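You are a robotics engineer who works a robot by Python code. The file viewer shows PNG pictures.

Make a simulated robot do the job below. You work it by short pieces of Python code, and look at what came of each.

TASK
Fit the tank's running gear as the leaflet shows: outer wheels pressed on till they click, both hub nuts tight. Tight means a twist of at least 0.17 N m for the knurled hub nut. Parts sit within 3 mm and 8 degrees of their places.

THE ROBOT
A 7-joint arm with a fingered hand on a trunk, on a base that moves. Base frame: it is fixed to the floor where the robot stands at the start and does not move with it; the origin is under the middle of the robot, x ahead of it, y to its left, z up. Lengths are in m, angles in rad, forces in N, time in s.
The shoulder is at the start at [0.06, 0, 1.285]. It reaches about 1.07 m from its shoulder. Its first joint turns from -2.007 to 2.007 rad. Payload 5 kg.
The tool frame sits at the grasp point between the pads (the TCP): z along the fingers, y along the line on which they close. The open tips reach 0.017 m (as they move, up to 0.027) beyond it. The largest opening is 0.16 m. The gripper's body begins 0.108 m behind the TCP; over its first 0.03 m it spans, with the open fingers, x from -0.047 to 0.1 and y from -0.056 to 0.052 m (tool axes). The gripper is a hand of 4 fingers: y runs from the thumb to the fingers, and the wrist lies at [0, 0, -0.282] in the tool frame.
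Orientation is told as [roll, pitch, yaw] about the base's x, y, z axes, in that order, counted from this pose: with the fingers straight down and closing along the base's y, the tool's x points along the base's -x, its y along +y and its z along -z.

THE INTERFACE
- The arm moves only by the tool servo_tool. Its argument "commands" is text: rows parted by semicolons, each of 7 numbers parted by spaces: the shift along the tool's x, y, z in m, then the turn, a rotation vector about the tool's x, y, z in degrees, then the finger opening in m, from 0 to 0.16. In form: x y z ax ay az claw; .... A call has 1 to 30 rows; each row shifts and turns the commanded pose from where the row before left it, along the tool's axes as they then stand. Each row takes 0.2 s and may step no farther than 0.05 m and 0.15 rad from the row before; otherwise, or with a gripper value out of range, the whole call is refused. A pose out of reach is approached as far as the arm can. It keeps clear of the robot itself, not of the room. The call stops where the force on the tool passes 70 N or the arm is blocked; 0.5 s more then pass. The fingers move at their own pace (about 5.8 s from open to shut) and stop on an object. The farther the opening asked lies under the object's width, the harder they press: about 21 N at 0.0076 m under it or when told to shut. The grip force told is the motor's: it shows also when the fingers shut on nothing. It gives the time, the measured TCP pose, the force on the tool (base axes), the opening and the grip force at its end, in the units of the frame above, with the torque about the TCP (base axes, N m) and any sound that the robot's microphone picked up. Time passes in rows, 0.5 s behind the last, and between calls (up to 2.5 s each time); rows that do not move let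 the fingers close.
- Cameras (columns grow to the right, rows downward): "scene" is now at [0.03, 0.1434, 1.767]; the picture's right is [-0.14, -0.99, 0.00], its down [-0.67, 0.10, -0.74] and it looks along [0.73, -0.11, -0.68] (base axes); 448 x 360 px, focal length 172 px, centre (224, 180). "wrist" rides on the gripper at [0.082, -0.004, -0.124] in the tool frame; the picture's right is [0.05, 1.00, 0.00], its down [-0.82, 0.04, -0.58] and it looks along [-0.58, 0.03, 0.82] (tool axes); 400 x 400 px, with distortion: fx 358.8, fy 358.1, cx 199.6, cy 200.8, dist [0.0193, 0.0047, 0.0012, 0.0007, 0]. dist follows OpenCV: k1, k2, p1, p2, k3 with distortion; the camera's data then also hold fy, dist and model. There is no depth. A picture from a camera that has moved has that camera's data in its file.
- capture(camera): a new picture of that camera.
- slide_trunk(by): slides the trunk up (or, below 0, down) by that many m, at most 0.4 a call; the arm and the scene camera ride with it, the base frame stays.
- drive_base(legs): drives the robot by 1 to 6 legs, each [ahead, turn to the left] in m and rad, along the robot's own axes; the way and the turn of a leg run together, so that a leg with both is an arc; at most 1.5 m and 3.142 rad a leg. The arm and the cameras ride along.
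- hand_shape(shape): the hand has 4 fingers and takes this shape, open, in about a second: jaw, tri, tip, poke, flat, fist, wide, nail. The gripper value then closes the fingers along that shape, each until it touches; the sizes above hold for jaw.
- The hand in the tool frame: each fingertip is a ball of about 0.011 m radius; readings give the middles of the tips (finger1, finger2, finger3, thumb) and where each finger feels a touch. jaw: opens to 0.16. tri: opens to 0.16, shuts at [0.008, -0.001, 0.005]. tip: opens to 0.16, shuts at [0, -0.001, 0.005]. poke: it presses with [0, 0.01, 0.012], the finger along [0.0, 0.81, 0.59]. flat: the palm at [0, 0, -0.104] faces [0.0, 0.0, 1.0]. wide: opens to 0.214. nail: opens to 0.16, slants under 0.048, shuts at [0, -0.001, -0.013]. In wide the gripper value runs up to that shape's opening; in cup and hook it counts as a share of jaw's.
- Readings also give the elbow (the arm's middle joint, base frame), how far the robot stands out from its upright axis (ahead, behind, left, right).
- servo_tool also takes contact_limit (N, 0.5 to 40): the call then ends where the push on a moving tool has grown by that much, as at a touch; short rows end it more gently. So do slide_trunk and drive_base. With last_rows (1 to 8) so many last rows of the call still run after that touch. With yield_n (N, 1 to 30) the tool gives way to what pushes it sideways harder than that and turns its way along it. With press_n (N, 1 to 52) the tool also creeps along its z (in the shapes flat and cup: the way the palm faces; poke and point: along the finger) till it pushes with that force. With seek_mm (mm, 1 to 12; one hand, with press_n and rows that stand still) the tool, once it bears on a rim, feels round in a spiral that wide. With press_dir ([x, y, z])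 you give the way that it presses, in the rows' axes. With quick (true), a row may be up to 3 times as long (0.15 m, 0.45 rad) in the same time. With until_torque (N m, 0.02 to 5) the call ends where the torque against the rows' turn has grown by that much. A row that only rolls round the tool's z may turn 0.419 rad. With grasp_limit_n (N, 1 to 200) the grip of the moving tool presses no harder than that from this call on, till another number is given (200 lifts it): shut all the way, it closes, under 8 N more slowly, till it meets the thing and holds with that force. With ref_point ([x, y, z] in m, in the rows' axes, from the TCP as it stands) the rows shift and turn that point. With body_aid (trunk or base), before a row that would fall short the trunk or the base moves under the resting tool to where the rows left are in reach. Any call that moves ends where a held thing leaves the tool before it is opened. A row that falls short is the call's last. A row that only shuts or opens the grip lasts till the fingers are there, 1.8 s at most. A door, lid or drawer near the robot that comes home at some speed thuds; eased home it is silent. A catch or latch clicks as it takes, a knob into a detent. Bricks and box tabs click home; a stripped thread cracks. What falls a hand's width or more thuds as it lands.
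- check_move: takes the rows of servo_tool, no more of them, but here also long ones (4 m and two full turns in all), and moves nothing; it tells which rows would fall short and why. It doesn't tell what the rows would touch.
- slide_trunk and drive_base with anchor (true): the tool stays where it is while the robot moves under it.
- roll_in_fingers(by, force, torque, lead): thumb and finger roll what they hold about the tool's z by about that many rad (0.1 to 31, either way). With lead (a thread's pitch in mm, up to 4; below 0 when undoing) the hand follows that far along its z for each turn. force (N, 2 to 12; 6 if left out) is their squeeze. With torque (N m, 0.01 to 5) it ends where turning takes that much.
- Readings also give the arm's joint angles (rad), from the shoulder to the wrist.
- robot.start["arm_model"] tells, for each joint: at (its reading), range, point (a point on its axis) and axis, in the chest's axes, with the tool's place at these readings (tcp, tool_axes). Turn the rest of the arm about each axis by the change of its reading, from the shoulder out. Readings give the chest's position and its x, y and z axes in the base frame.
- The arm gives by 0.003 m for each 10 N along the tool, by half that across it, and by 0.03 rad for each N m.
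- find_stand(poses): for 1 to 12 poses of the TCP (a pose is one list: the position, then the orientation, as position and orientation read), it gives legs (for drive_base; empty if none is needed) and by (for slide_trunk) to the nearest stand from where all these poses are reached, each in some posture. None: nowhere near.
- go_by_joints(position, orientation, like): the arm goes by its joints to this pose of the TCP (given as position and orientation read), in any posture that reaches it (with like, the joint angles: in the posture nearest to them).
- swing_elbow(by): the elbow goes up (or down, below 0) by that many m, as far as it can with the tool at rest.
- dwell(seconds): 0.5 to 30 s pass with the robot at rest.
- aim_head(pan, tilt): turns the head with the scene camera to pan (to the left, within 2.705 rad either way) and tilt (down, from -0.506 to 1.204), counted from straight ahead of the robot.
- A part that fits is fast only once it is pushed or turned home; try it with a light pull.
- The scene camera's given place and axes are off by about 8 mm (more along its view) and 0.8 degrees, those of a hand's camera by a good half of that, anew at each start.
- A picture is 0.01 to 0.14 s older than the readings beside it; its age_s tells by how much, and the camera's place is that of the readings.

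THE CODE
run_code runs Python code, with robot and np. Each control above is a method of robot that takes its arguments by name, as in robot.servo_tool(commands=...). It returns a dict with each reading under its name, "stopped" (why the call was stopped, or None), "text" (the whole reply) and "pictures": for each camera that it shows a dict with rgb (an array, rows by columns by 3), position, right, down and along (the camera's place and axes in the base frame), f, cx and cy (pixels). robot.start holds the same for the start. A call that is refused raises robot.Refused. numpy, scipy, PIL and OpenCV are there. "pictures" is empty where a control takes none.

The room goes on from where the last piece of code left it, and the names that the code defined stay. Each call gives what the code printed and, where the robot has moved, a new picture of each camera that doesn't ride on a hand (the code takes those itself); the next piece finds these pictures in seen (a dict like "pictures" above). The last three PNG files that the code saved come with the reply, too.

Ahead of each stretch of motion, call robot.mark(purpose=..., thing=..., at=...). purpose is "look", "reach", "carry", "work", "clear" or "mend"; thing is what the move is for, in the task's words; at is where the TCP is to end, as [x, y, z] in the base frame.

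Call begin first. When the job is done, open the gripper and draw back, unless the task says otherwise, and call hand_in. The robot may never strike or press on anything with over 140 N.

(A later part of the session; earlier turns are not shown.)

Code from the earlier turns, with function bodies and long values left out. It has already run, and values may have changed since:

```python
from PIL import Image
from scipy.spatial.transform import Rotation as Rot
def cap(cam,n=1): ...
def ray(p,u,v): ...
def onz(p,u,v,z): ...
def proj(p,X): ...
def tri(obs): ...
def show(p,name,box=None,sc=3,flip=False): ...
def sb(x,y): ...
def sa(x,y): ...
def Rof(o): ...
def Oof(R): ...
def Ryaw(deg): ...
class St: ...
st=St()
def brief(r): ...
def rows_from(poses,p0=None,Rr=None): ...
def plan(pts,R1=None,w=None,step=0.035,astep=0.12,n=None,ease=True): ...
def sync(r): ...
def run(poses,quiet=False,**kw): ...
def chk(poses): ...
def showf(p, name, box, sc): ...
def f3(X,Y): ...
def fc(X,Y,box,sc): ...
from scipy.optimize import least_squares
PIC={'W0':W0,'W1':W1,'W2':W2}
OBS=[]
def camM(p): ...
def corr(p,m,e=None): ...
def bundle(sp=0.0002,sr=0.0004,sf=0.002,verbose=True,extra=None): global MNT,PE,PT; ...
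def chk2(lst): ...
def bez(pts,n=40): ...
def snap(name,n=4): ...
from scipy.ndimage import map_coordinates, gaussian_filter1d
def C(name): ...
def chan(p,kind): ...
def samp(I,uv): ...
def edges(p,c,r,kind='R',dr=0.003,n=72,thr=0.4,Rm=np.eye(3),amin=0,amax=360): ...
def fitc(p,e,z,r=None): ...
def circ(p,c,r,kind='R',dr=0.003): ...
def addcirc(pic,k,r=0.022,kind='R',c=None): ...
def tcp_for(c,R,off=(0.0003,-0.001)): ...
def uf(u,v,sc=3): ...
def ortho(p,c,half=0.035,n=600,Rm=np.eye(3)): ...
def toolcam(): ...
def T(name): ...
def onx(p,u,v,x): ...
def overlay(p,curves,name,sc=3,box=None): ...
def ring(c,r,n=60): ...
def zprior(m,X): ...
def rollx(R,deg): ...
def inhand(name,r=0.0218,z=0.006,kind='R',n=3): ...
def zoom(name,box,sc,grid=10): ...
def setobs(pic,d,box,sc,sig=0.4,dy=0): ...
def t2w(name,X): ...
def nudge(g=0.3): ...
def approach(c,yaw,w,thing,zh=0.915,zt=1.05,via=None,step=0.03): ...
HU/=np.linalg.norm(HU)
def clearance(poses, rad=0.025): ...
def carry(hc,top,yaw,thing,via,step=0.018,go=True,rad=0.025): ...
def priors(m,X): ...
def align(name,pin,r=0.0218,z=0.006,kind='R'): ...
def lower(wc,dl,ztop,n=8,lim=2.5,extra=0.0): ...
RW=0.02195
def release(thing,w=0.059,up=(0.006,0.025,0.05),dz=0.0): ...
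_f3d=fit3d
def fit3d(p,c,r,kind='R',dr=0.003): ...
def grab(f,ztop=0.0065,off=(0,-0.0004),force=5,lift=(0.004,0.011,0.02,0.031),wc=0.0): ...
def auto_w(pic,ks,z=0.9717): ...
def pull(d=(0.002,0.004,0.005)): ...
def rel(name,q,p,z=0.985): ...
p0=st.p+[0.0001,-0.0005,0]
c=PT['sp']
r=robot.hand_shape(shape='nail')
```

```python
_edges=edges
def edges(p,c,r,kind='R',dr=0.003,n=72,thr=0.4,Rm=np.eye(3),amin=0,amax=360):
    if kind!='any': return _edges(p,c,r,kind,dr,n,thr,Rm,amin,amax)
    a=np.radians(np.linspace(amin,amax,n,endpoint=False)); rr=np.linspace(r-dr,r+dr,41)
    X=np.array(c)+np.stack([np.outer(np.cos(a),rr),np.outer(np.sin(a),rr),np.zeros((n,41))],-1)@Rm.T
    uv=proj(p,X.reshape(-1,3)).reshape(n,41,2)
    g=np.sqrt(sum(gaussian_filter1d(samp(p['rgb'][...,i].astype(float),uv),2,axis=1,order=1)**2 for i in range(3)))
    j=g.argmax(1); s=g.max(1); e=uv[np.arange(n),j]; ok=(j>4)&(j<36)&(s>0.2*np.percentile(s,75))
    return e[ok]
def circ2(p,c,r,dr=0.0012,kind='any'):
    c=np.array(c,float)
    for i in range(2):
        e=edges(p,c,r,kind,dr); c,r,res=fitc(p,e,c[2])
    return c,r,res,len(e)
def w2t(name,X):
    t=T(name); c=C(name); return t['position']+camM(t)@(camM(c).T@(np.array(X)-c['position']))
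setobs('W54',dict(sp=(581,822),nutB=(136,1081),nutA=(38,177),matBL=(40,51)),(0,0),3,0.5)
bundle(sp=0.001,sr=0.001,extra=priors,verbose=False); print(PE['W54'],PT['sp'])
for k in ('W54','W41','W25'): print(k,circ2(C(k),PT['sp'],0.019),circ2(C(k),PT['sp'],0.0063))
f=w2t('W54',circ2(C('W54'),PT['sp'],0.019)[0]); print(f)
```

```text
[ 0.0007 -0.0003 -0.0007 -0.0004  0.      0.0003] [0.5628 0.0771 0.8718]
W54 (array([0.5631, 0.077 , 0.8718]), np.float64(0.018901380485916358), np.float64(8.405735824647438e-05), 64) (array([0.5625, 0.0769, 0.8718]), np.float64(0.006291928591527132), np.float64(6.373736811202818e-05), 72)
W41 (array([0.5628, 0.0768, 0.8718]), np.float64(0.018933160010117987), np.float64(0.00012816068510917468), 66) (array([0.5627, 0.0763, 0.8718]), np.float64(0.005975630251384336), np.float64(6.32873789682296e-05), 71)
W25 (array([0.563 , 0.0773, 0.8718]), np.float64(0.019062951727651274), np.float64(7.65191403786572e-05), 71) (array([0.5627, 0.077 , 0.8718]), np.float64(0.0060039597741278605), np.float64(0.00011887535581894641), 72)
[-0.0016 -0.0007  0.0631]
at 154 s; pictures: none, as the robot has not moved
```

```python
tg=st.p+st.R@(f-[0,-0.0008,-0.006])
run(plan(bez([tg+[0,0,0.03],tg]),step=0.016),quiet=True)
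r=run([(st.p,st.R,0.047)]*4,press_n=3); print(r['fingertips'])
snap('W55'); show(PIC['W55'],'a.png',None,2,True)
```

```text
{'stopped': None, 'clock': 156.5, 'position': [0.5623, 0.0771, 0.8632], 'orientation': [-0.003, 0.003, 0.494], 'force': [0.6, -0.2, 0.0], 'ft_torque': [0.02, 0.03, 0.01], 'width': 0.0486, 'grip_force': 0.1}
   mean force [0.07, -0.44, -0.44]
   joints allow a turn about the tool's z of [6.109, -1.745]
[[0.0299, 0.1242, -0.0154], [0.0002, 0.034, -0.0127], [-0.0305, 0.1242, -0.0158], [0.0, -0.0371, -0.0139]]
at 157 s; pictures: scene, a.png
```

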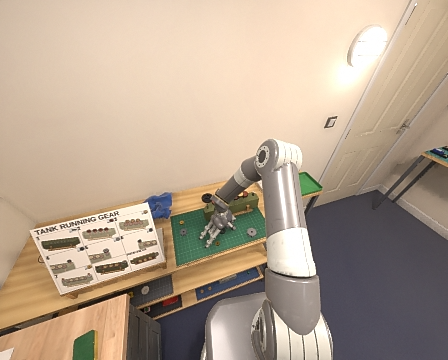

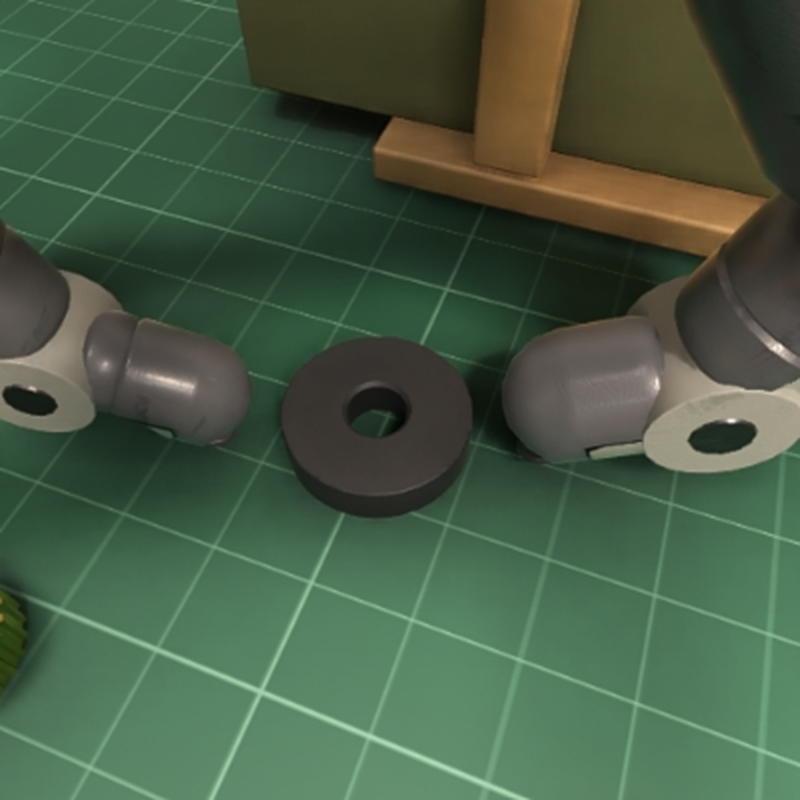

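```python
r=run([(st.p,st.R,0.047)]*4,press_n=3)
assert r['force'][2]>1.2 or r['mean force'][2]>1.2
r=run([(st.p,st.R,0.0)]*2,press_n=3,grasp_limit_n=5); print(r['fingertips'])
snap('W55'); show(PIC['W55'],'a.png',None,2,True)
assert r['grip_force']>3
st.p[2]=r['position'][2]-0.0009; p0=st.p.copy()
r=run([(p0+[0,0,z],st.R,0.0) for z in (0.005,0.013,0.021,0.029)]); print(r['fingertips']); nudge()
snap('W56',6); show(PIC['W56'],'b.png',None,3,True)
```

```text
{'stopped': None, 'clock': 157.6, 'position': [0.562, 0.0779, 0.8592], 'orientation': [-0.003, 0.003, 0.494], 'force': [-0.6, 0.7, 1.2], 'ft_torque': [0.03, -0.02, 0.02], 'width': 0.0486, 'grip_force': 0.0}
   mean force [-0.08, -0.06, 0.19]
   touch [None, [-0.0021, 0.0273, -0.0012], None, None]
   joints allow a turn about the tool's z of [6.109, -1.745]
Traceback (most recent call last):
  File "code62", line 3, in <module>
    assert r['force'][2]>1.2 or r['mean force'][2]>1.2
           ^^^^^^^^^^^^^^^^^^^^^^^^^^^^^^^^^^^^^^^^^^^
AssertionError
at 158 s; pictures: scene
```

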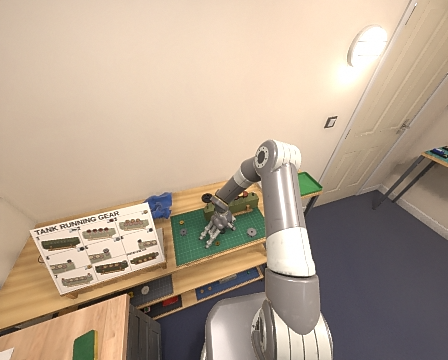

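```python
r=run([(st.p,st.R,0.047)]+[(st.p,st.R,0.0)]*2,press_n=3,grasp_limit_n=5); print(r['fingertips'])
snap('W55'); show(PIC['W55'],'a.png',None,2,True)
assert r['grip_force']>3
st.p[2]=r['position'][2]-0.0009; p0=st.p.copy()
r=run([(p0+[0,0,z],st.R,0.0) for z in (0.005,0.013,0.021,0.029)]); print(r['fingertips']); nudge()
snap('W56',6); show(PIC['W56'],'b.png',None,3,True)
```

```text
{'stopped': None, 'clock': 159.5, 'position': [0.5627, 0.0803, 0.8596], 'orientation': [0.009, 0.002, 0.497], 'force': [-1.9, 3.3, 4.2], 'ft_torque': [0.47, 0.24, 0.0], 'width': 0.0323, 'grip_force': 5.1}
   mean force [-0.44, 1.27, 2.67]
   touch [[0.0296, 0.1163, 0.0015], [-0.0004, 0.018, -0.0114], [-0.0297, 0.1167, 0.0002], [-0.0009, -0.019, -0.0109]]
   joints allow a turn about the tool's z of [6.109, -1.745]
[[0.0298, 0.116, -0.0081], [0.0008, 0.0262, -0.0119], [-0.0299, 0.117, -0.0096], [0.0004, -0.029, -0.0138]]
{'stopped': None, 'clock': 160.8, 'position': [0.5634, 0.0786, 0.8857], 'orientation': [-0.002, 0.0, 0.493], 'force': [-0.2, 0.0, -0.2], 'ft_torque': [-0.02, -0.01, -0.03], 'width': 0.032, 'grip_force': 5.4}
   touch [None, [-0.0005, 0.0181, -0.0118], None, [0.0, -0.0188, -0.0106]]
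   joints allow a turn about the tool's z of [6.283, -1.745]
[[0.03, 0.1016, 0.0021], [0.0008, 0.0262, -0.0119], [-0.0297, 0.1079, -0.0022], [0.0004, -0.029, -0.0138]]
at 161 s; pictures: scene, a.png, b.png
```

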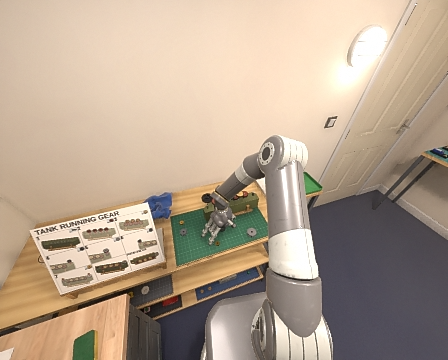

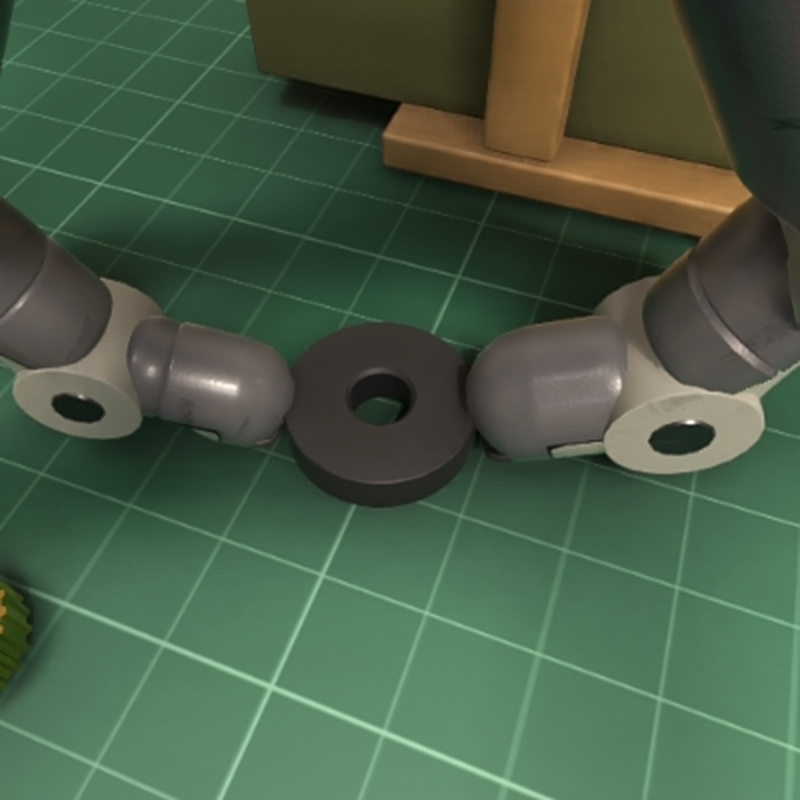

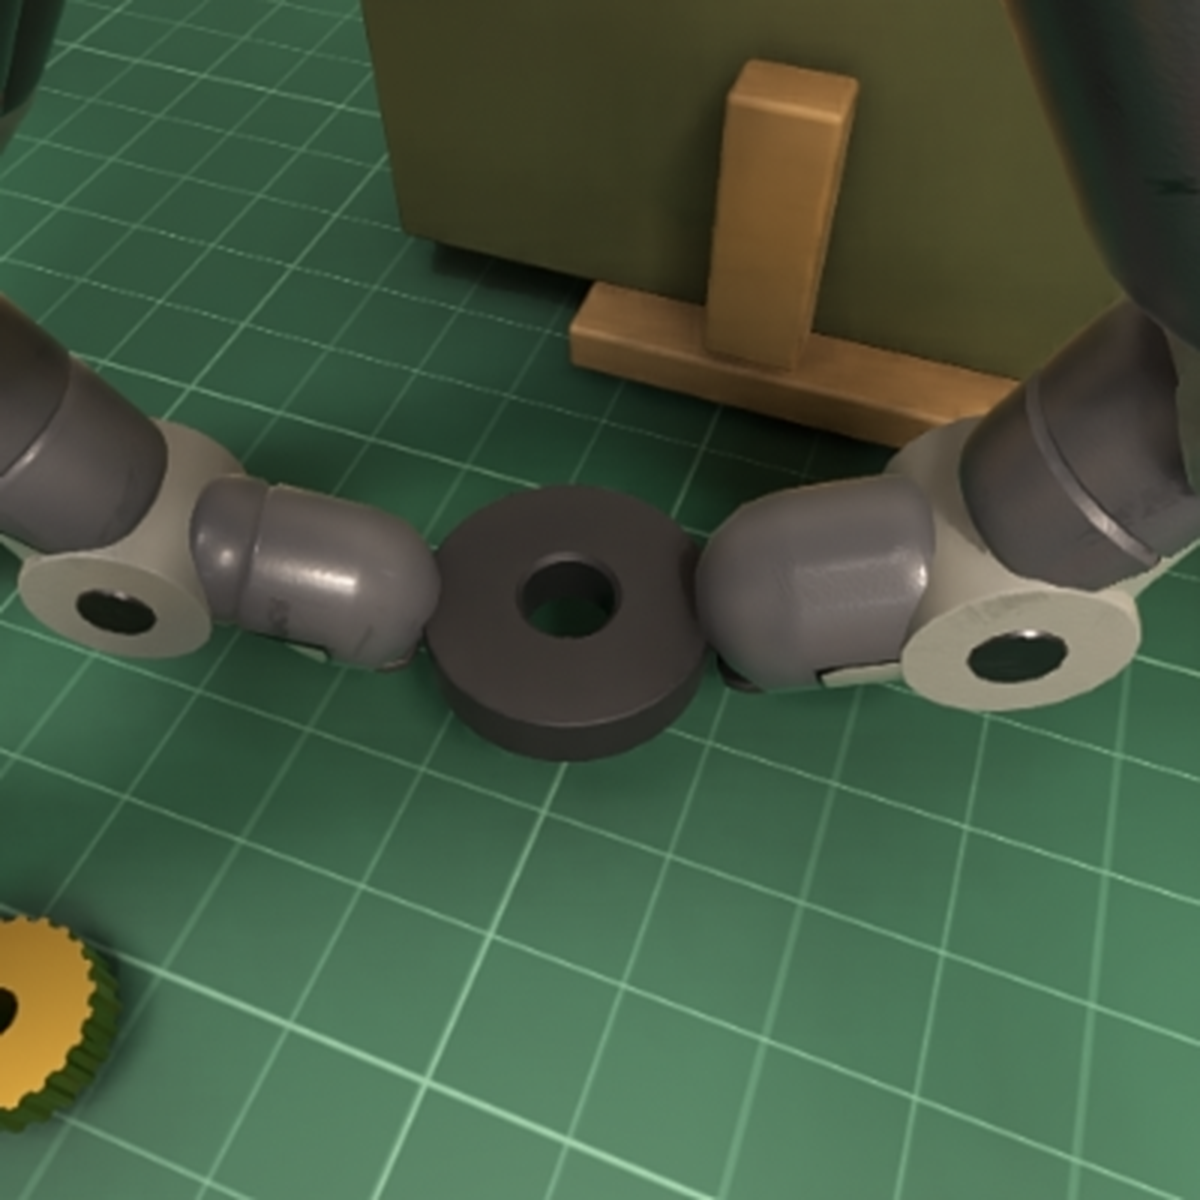

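```python
hs=circ2(T('W56'),onz(T('W56'),*f3(568,597),-0.0117),0.019); print(hs,_f3d(T('W56'),hs[0],0.019,'any',0.0012),circ2(T('W56'),hs[0],0.0063))
Rg=Ryaw(85); tg=PT['hexT']+[0,0,0.010+0.005]-Rg@hs[0]
ps=plan(bez([[0.545,0.085,0.96],[0.53,0.10,1.03],[0.60,0.13,1.035],tg+[0,0,0.03],tg]),Rg,step=0.013,astep=0.06)
print(len(ps),clearance([(p+[0,0,0.018],R,0.09) for p,R,w in ps],0.019))
robot.mark(purpose='carry',thing='spacer ring',at=[float(tg[0]),float(tg[1]),0.957])
r=run(ps); nudge(); print(r['fingertips'])
snap('W57',6); show(PIC['W57'],'a.png',None,3,True)
```

```text
(array([ 0.0003, -0.0003, -0.0117]), np.float64(0.019017544825915965), np.float64(0.00016038587060592316), 69) (array([-0.0005, -0.0002, -0.0104]), array([-0.8647, -1.1311]), 0.0001, 111) (array([ 0.0009, -0.0002, -0.0117]), np.float64(0.006156566949761504), np.float64(0.0001128136632430098), 69)
20 [43 42 40 39 43 53 50 44 36 45 40 29 27 27 27 25 22 17 11  1]
{'stopped': None, 'clock': 165.2, 'position': [0.6674, 0.148, 0.9966], 'orientation': [0.003, 0.0, 1.485], 'force': [0.4, -0.1, -0.9], 'ft_torque': [0.03, 0.0, 0.01], 'width': 0.032, 'grip_force': 4.9}
   touch [None, [0.0005, 0.019, -0.0115], None, [0.0001, -0.0186, -0.0103]]
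   joints allow a turn about the tool's z of [6.283, -0.349]
[[0.03, 0.1016, 0.0021], [0.0008, 0.0262, -0.0119], [-0.0297, 0.1079, -0.0022], [0.0004, -0.029, -0.0138]]
at 165 s; pictures: scene, a.png
```

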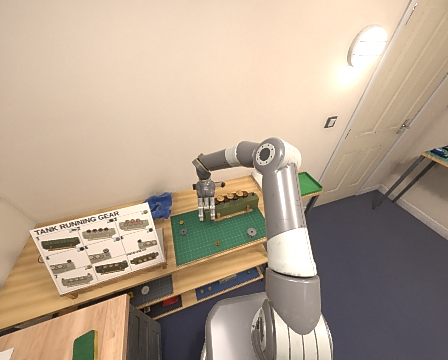

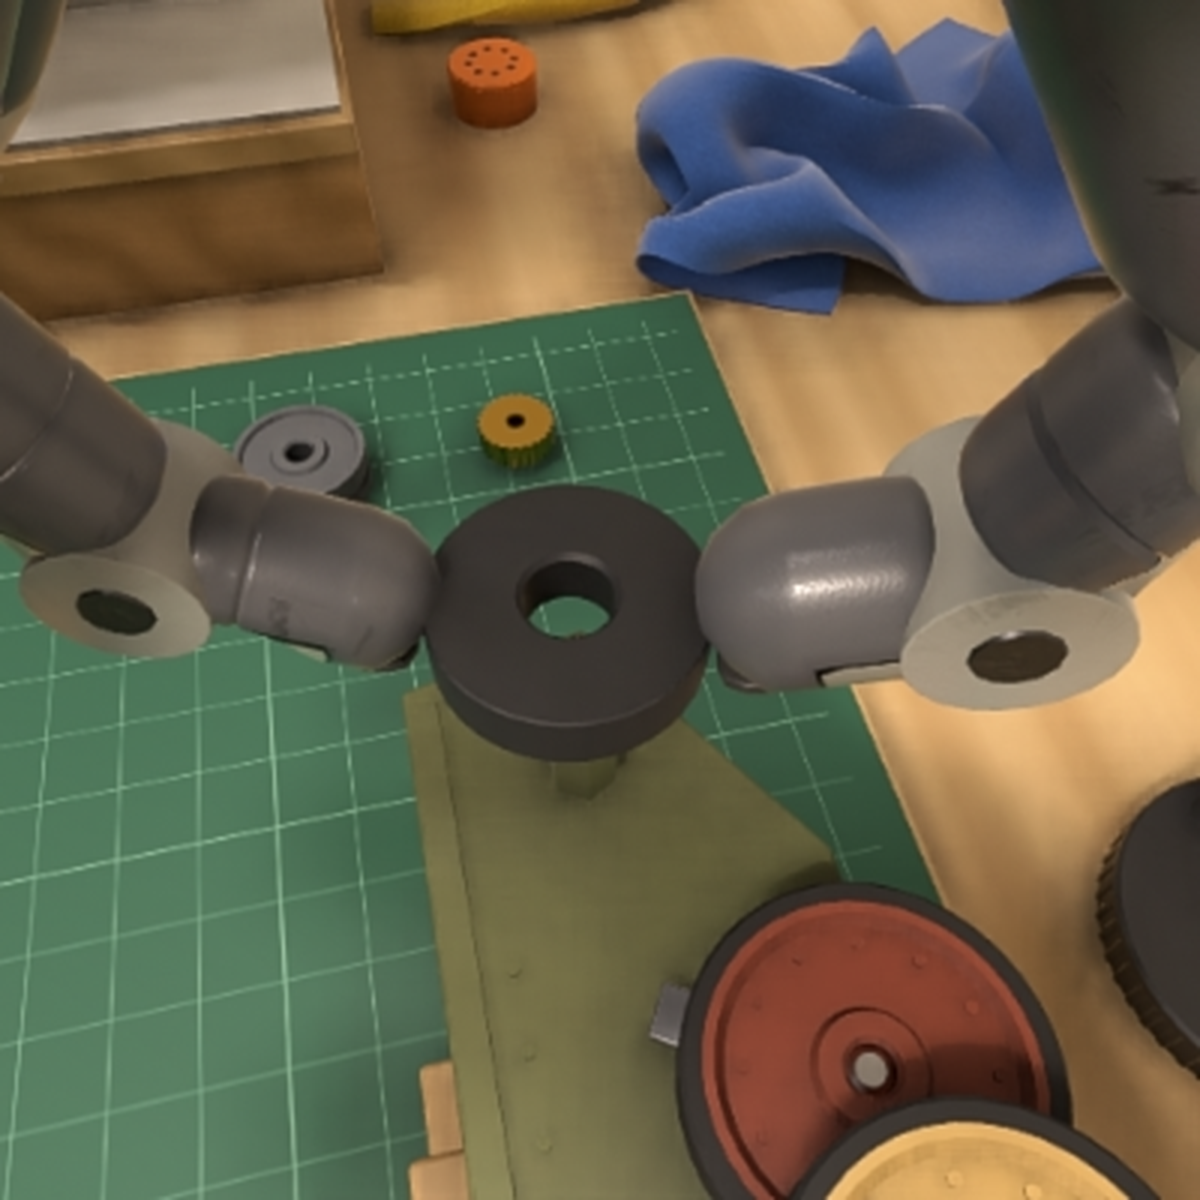

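```python
setobs('W57',dict(a1a=(665,984),a1b=(648,1036),p1=(871,1069),matBL=(688,294),nutA=(515,421),idler=(298,452)),(0,0),3,0.5)
bundle(sp=0.001,sr=0.001,extra=priors,verbose=False); print(PE['W57'])
wc=t2w('W57',[0.0003,-0.0003,-0.0112]); dl=PT['hexT']-wc; print(wc,dl)
r=lower(wc,dl,PT['hexT'][2],n=5,lim=2.5)
snap('W58',6); Image.fromarray(zoom('W58',(130,150,250,280),9)).save('a.png')
```

```text
[ 0.0002  0.0002  0.0002  0.0001  0.0001 -0.    ]
[0.6672 0.1474 1.0075] [ 0.0011  0.0002 -0.0133]
seat z 0.9838534823479911
{'stopped': None, 'clock': 166.6, 'position': [0.668, 0.1485, 0.9831], 'orientation': [0.001, 0.0, 1.483], 'force': [-0.4, 0.7, -0.2], 'ft_torque': [-0.01, 0.0, 0.02], 'width': 0.032, 'grip_force': 4.9}
   touch [None, [0.0004, 0.0184, -0.0111], None, [0.0, -0.0189, -0.0111]]
   joints allow a turn about the tool's z of [6.283, -0.349]
at 167 s; pictures: scene, a.png
```

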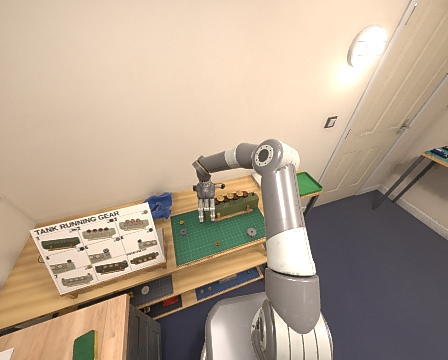

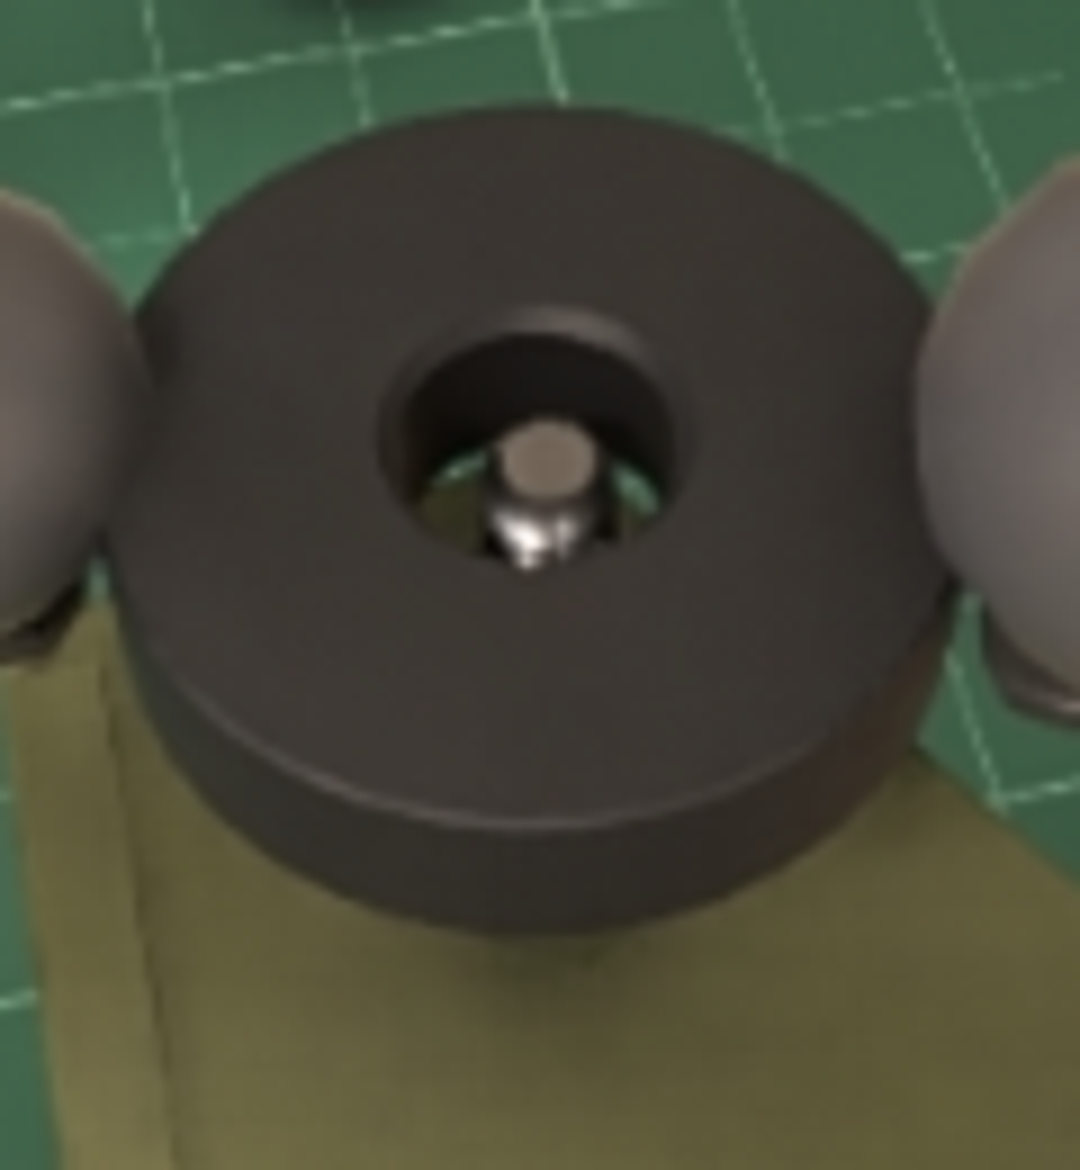

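```python
p0=st.p+[0.0003,-0.0007,0]
zs=p0[2]-(PT['hexT'][2]-0.9675)
r=run([(np.r_[p0[:2],z],st.R,0.0) for z in np.linspace(p0[2]-0.001,zs,10)],contact_limit=3)
snap('W59',8); show(PIC['W59'],'a.png',None,3,True)
```

```text
{'stopped': None, 'clock': 168.9, 'position': [0.6684, 0.1478, 0.9566], 'orientation': [0.003, 0.0, 1.483], 'force': [-0.3, -0.1, -0.1], 'ft_torque': [-0.02, 0.02, 0.01], 'width': 0.032, 'grip_force': 5.4}
   touch [None, [-0.0001, 0.018, -0.0108], None, [-0.0005, -0.0194, -0.0112]]
   joints allow a turn about the tool's z of [6.283, -0.349]
at 169 s; pictures: scene, a.png
```

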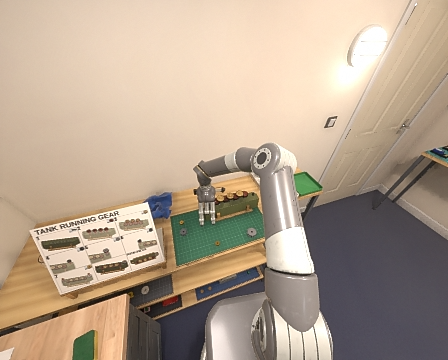

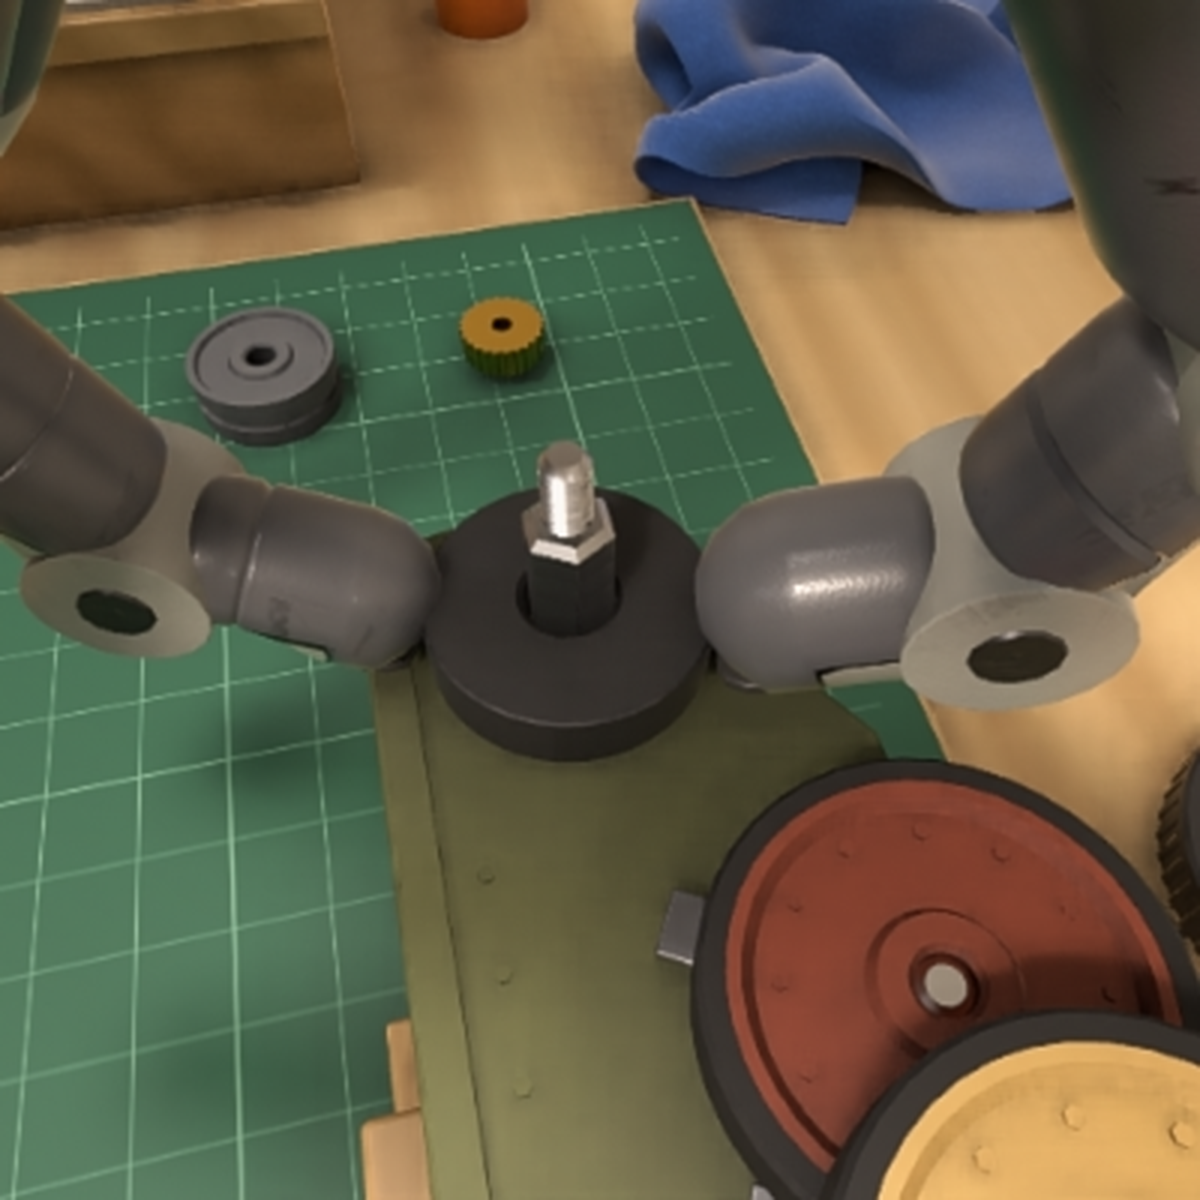

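```python
p0=st.p.copy()
r=run([(p0-[0,0,z],st.R,0.0) for z in (0.001,0.002)],contact_limit=3)
release('spacer ring',w=0.047,up=(0.006,0.025,0.05,0.07))
snap('W60',8)
Image.fromarray(zoom('W59',(165,140,215,220),14)).save('a.png'); show(PIC['W60'],'b.png',None,3,True)
```

```text
{'stopped': None, 'clock': 169.7, 'position': [0.6688, 0.1479, 0.9548], 'orientation': [0.001, 0.0, 1.483], 'force': [-0.1, 0.4, 0.3], 'ft_torque': [-0.01, 0.0, 0.01], 'width': 0.0321, 'grip_force': 5.2}
   touch [None, [0.0006, 0.0174, -0.0105], None, [-0.0005, -0.0197, -0.0106]]
   joints allow a turn about the tool's z of [6.283, -0.349]
{'stopped': None, 'clock': 172.0, 'position': [0.6681, 0.1488, 1.024], 'orientation': [-0.002, 0.0, 1.482], 'force': [1.3, -0.2, 0.6], 'ft_torque': [0.01, 0.01, -0.01], 'width': 0.0486, 'grip_force': 0.2}
   joints allow a turn about the tool's z of [6.283, -0.349]
at 172 s; pictures: scene, a.png, b.png
```

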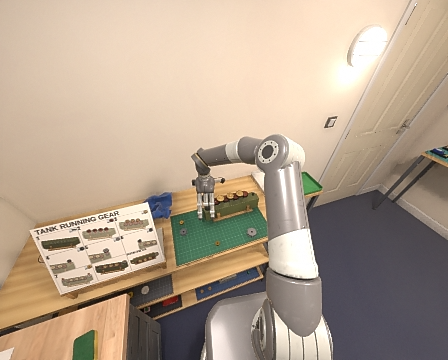

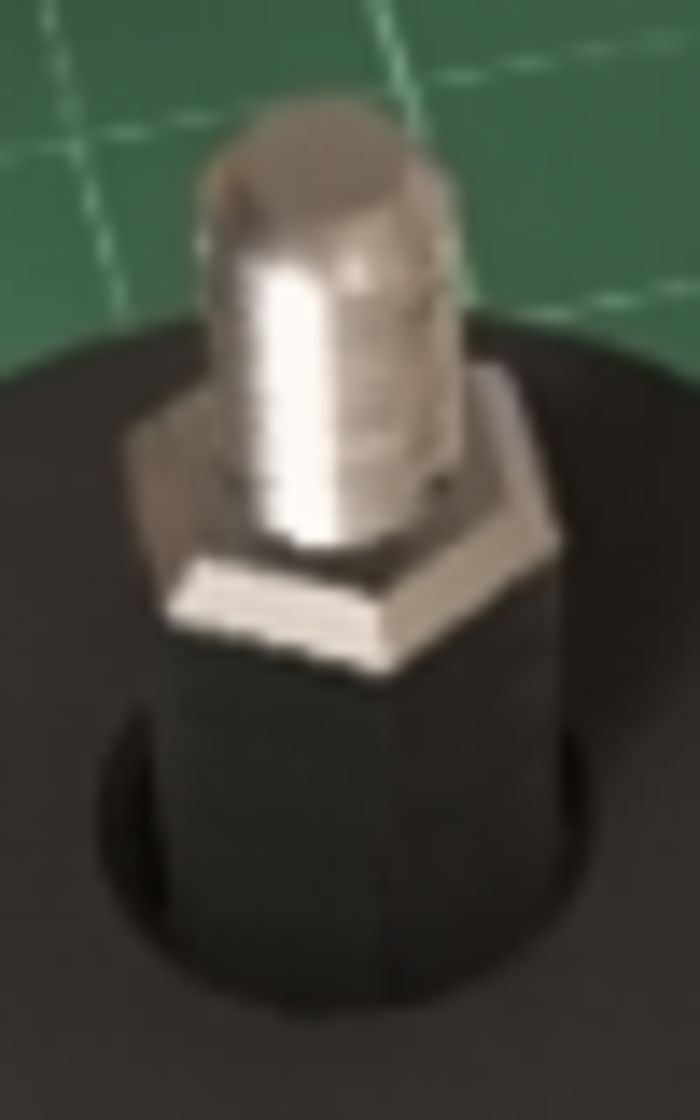

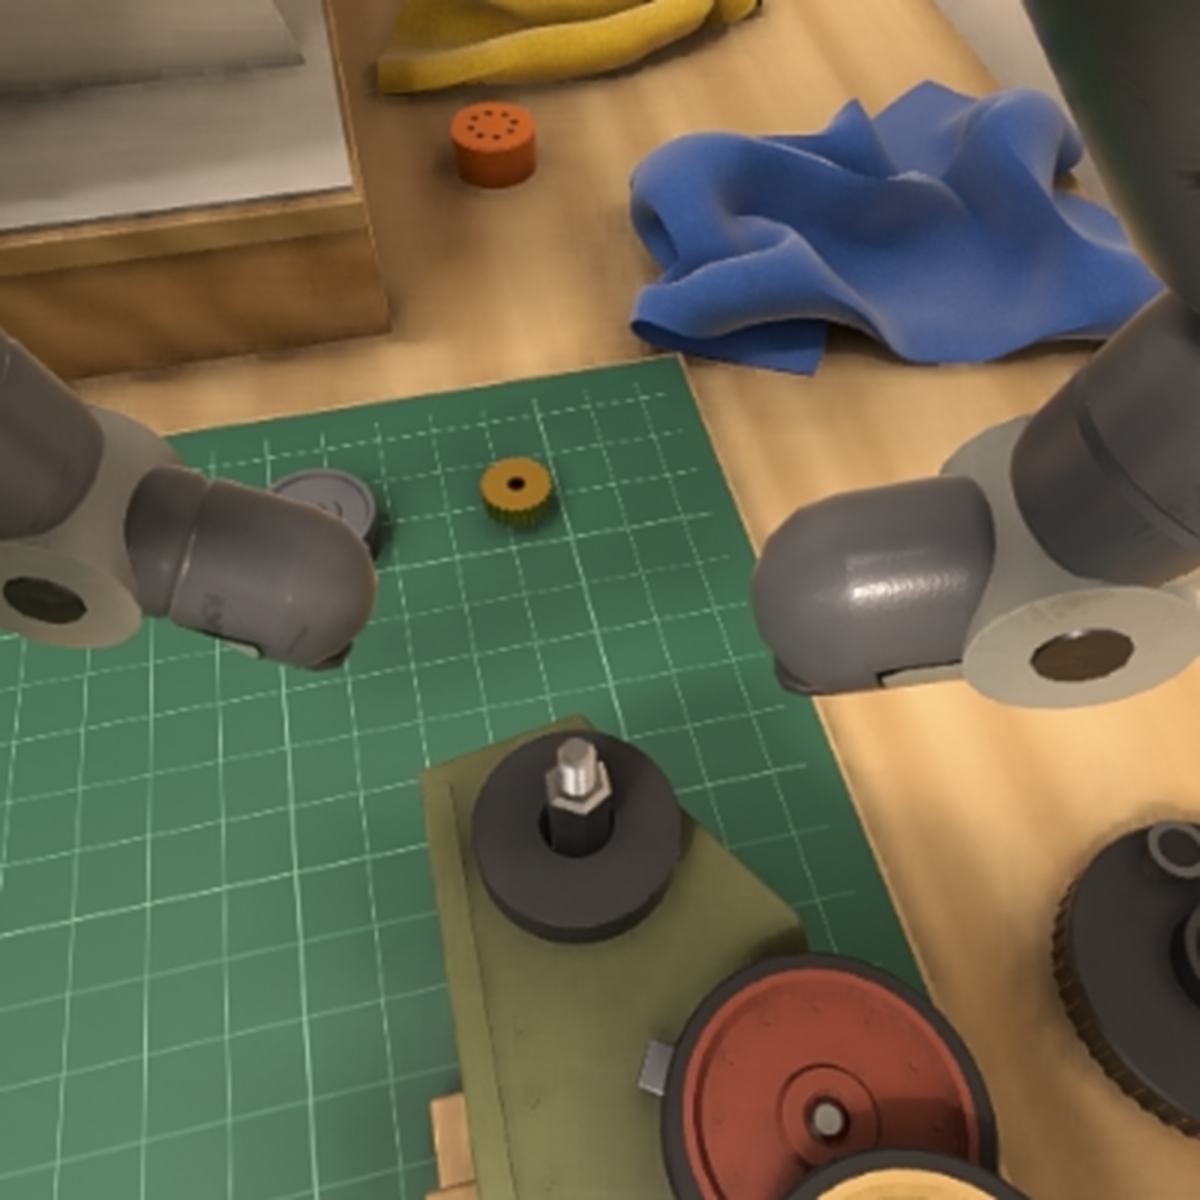

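```python
setobs('W59',dict(a1a=(677,891),a1b=(657,954),p1=(945,985),matBL=(693,198),nutA=(501,324),idler=(259,355)),(0,0),3,0.5)
setobs('W59',dict(hexT=(325,158),hx1=(165,622),hx2=(385,678),hx3=(561,543)),(165,140),14,0.3)
setobs('W60',dict(a1a=(654,1040),a1b=(638,1086),p1=(827,1119),matBL=(679,353),nutA=(516,484),hexT=(577,751),hx1=(554,803),hx2=(585,814),hx3=(610,791)),(0,0),3,0.5)
_pr1=priors
def priors(m,X):
    z=np.array([X[k][2] for k in('hx1','hx2','hx3')]); return np.r_[_pr1(m,X),(z-z.mean())/0.0001]
bundle(sp=0.001,sr=0.001,extra=priors,verbose=False); print(PE['W59'],PE['W60'])
for k in ('hexT','hx1','hx2','hx3'): print(k,PT[k])
zh=PT['hx2'][2]
Q=np.array([onz(C('W59'),*fc(*v,(165,140),14),zh) for v in [(124,443),(165,622),(385,678),(561,543),(507,368)]])
def hexfit(Q,idx):
    z=Q[:,0]+1j*Q[:,1]; A=np.c_[np.ones(len(z)),np.exp(1j*np.radians(60)*np.array(idx))]; s=np.linalg.lstsq(A,z,rcond=None)[0]
    return np.array([s[0].real,s[0].imag]),abs(s[1]),np.degrees(np.angle(s[1]))%60,np.abs(A@s-z).max()
print(hexfit(Q,range(5)),np.degrees(np.arctan2(HU[1],HU[0]))%60)
print('spacer',circ2(C('W60'),np.r_[PT['hexT'][:2],0.9655],0.019))
Image.fromarray(np.hstack([ortho(C('W0'),PT['gear']),ortho(C('W1'),PT['gear']),ortho(C('W25'),PT['gear'])])).save('a.png')
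```

```text
[-0.0018  0.001  -0.0005  0.0005  0.0004  0.0004] [-0.0009 -0.0001 -0.0001 -0.0003  0.0001 -0.    ]
hexT [0.6685 0.148  0.9942]
hx1 [0.664  0.1452 0.9806]
hx2 [0.6694 0.1432 0.9806]
hx3 [0.674  0.1472 0.9806]
(array([0.6684, 0.1491]), np.float64(0.0059486845287250265), np.float64(40.792340127452604), np.float64(0.00018757642399356178)) 39.95054373591613
spacer (array([0.6678, 0.1481, 0.9655]), np.float64(0.019068349205852795), np.float64(7.003197821863968e-05), 69)
at 172 s; pictures: a.png
```

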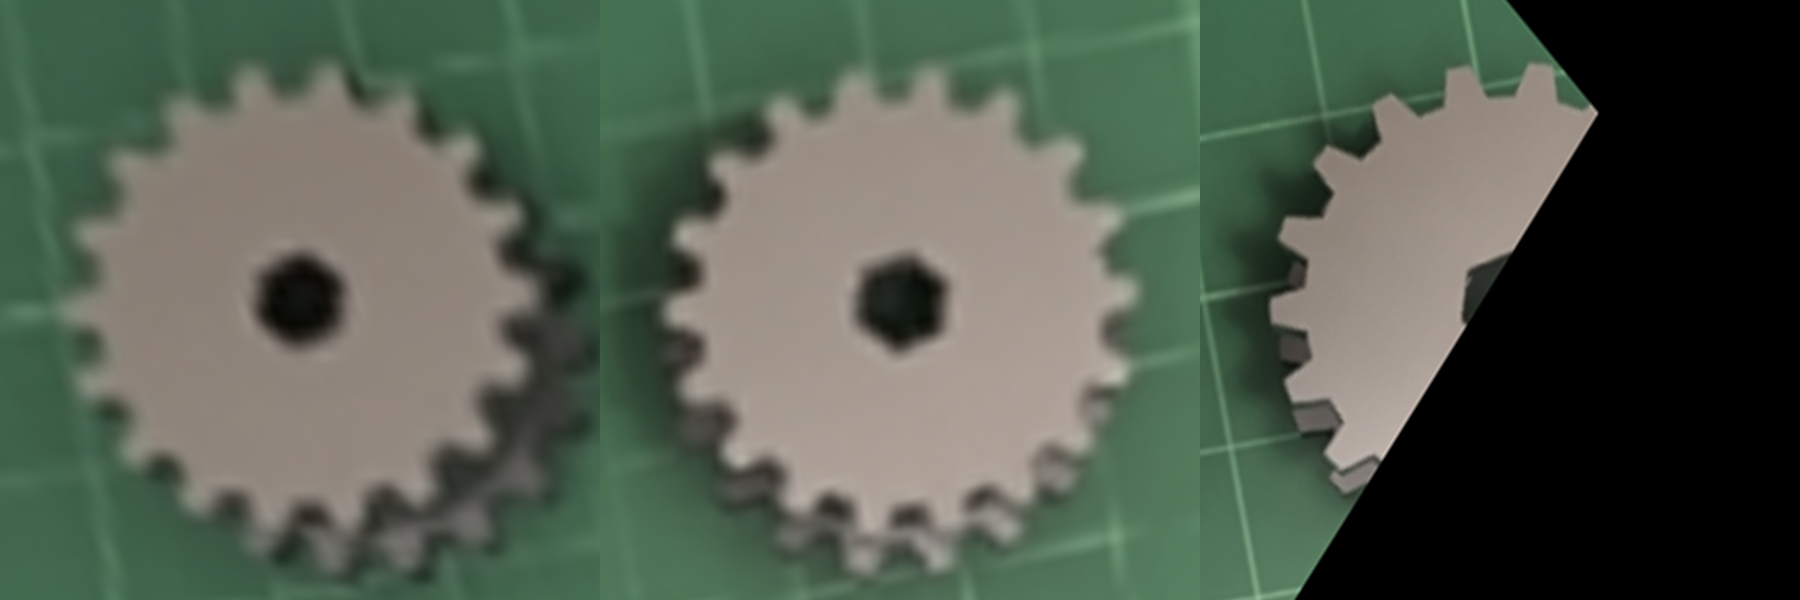

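```python
robot.mark(purpose='reach',thing='drive sprocket',at=[0.525,-0.087,0.879])
r=robot.hand_shape(shape='tip'); st.last=r; print(r['fingertips'],r['width'])
approach(PT['gear'],92.4,0.066,'drive sprocket',zh=0.925,via=[[0.56,0.08,1.05],[0.525,-0.087,1.03]],step=0.018)
print(st.last['fingertips'])
snap('W61',8); show(PIC['W61'],'a.png',None,2,True)
Image.fromarray(ortho(C('W61'),PT['gear'],n=1000)).save('b.png')
```

```text
[[0.0302, 0.1182, -0.0102], [0.0002, 0.0873, 0.0066], [-0.0306, 0.1244, -0.0143], [0.0002, -0.0886, 0.0047]] 0.1573
{'stopped': None, 'clock': 177.1, 'position': [0.526, -0.0871, 0.9249], 'orientation': [0.005, 0.0, 1.606], 'force': [0.7, -0.8, -0.2], 'ft_torque': [-0.01, 0.04, 0.03], 'width': 0.0658, 'grip_force': 0.1}
   joints allow a turn about the tool's z of [6.283, -0.175]
[[0.0294, 0.1246, -0.0148], [0.0, 0.0425, 0.0055], [-0.0301, 0.1227, -0.0123], [0.0002, -0.0449, 0.0046]]
at 177 s; pictures: scene, a.png, b.png
```

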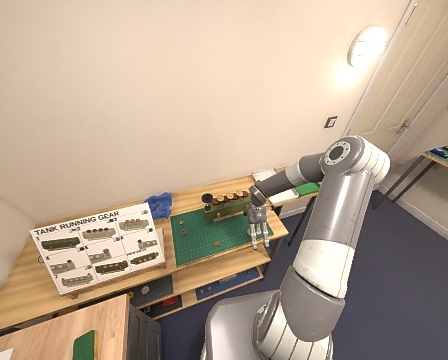

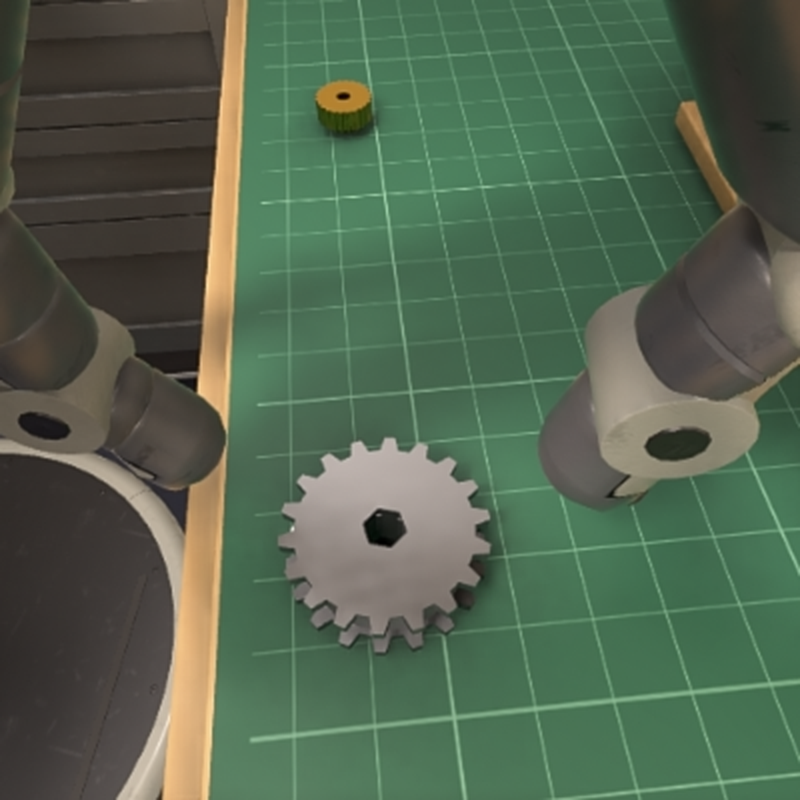

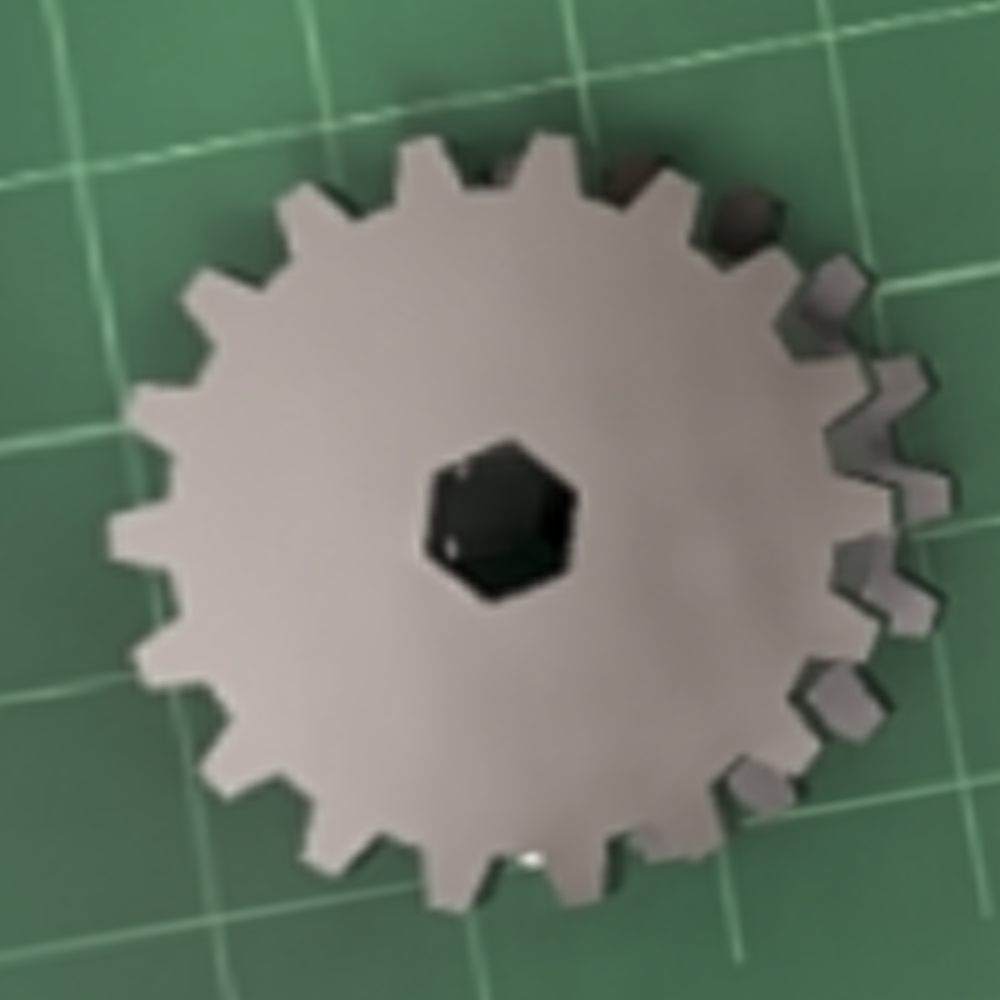

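```python
OBS.append(('W61','gear',*fc(384.5,527,(0,0),2),0.4)); OBS.append(('W61','nutB',*fc(343,96,(0,0),2),0.5))
bundle(sp=0.001,sr=0.001,extra=priors,verbose=False); print(PT['gear'],PE['W61'])
def gearmodel(rt=0.0274,rr=0.0233,rh=0.0059):
    P=[];N=[]
    def seg(a,b,n,sgn=1):
        a=np.array(a);b=np.array(b); t=b-a; nn=np.array([t[1],-t[0]])/np.linalg.norm(t)*sgn
        for s in np.linspace(0.25,0.75,n): P.append(a+t*s);N.append(nn)
    rot=lambda v,a:np.array([v[0]*np.cos(a)-v[1]*np.sin(a),v[0]*np.sin(a)+v[1]*np.cos(a)])
    for i in range(18):
        a=np.radians(20*i); q=[rot(v,a) for v in [(rr,-.0024),(rt,-.0014),(rt,.0014),(rr,.0024)]]+[rot((rr,-.0024),a+np.radians(20))]
        for j in range(4): seg(q[j],q[j+1],2)
    for i in range(6): seg(rot((rh,0),np.radians(60*i)),rot((rh,0),np.radians(60*i+60)),4,-1)
    return np.c_[np.array(P),np.zeros(len(P))],np.c_[np.array(N),np.zeros(len(P))]
GP,GN=gearmodel()
def fitgear(p,c,th,scale=1.0,freez=True):
    x=np.r_[c,0,0,np.radians(th),scale]; I=chan(p,'R')
    def pose(x): return Rot.from_rotvec([x[3],x[4],0]).as_matrix()@Rot.from_rotvec([0,0,x[5]]).as_matrix()
    for dr in (0.0018,0.0012,0.0008,0.0008):
        Rm=pose(x); t=np.linspace(-dr,dr,41)
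        X=x[:3]+(GP[:,None]*x[6]+GN[:,None]*t[None,:,None])@Rm.T
        uv=proj(p,X.reshape(-1,3)).reshape(len(GP),41,2); g=-gaussian_filter1d(samp(I,uv),2,axis=1,order=1); j=g.argmax(1); s=g.max(1)
        ok=(j>3)&(j<37)&(s>0.25*np.median(s)); e=uv[np.arange(len(GP)),j][ok]
        D=np.array([ray(p,u,v)[1] for u,v in e]); o=np.array(p['position']); x0=x.copy()
        def f(x):
            Rm=pose(x); n=Rm[:,2]; Q=(o+D*(((x[:3]-o)@n)/(D@n))[:,None]-x[:3])@Rm
            return np.r_[((Q-GP[ok]*x[6])*GN[ok]).sum(1),(x[6]-scale)*10 if freez else (x[2]-c[2])*100]
        s=least_squares(f,x,loss='soft_l1',f_scale=0.0001,x_scale=[.001]*3+[.02]*4); x=s.x
    return x[:3],np.degrees(x[3:5]),np.degrees(x[5]),x[6],round(float(np.median(np.abs(s.fun))),5),ok.sum()
gf=fitgear(C('W61'),PT['gear'],-7.6,freez=False); print(gf); GS=gf[3]
f=w2t('W61',gf[0]); print(f)
grab(f,ztop=0.0065-(PT['gear'][2]-0.8722),off=(0,-0.0008),force=6)
snap('W62',6); show(PIC['W62'],'a.png',None,2,True)
gf=fitgear(C('W62'),t2w('W62',[0,0,0]),-7.6,GS); print(gf,w2t('W62',gf[0]))
```

```text
[ 0.5247 -0.0872  0.8802] [ 0.0007  0.0001  0.0007  0.0003 -0.0001 -0.0002]
(array([ 0.5248, -0.0873,  0.8802]), array([ 0.0423, -0.0895]), np.float64(-7.805377762807139), np.float64(0.9968675518868667), 4e-05, np.int64(166))
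[ 0.0012 -0.0004  0.0451]
{'stopped': None, 'clock': 180.9, 'position': [0.5245, -0.0882, 0.8778], 'orientation': [0.0, 0.0, 1.616], 'force': [1.3, 0.3, 2.3], 'ft_torque': [-0.02, -0.08, 0.01], 'width': 0.048, 'grip_force': 6.3}
   mean force [0.51, 0.09, 2.63]
   touch [None, [0.0003, 0.0264, 0.0074], None, [0.0, -0.0324, 0.0083]]
   joints allow a turn about the tool's z of [6.283, -0.349]
[[0.03, 0.1115, -0.0036], [0.0002, 0.0344, 0.0055], [-0.0304, 0.1102, -0.0038], [-0.0003, -0.0378, 0.0044]]
{'stopped': None, 'clock': 182.2, 'position': [0.5232, -0.0877, 0.9082], 'orientation': [0.005, 0.0, 1.615], 'force': [0.6, -0.2, -0.9], 'ft_torque': [0.02, 0.04, 0.02], 'width': 0.0475, 'grip_force': 5.7}
   touch [None, [-0.001, 0.0251, 0.0033], None, [0.0012, -0.027, 0.0046]]
   joints allow a turn about the tool's z of [6.283, -0.349]
[[0.0294, 0.0964, 0.0036], [0.0006, 0.0327, 0.0058], [-0.0303, 0.0948, 0.0041], [-0.0003, -0.0372, 0.0038]]
(array([ 0.5222, -0.0878,  0.9099]), array([-2.6584,  1.004 ]), np.float64(-8.369059057985538), np.float64(0.9968675436457056), 4e-05, np.int64(154)) [-0.0008 -0.0002 -0.0021]
at 182 s; pictures: scene, a.png
```

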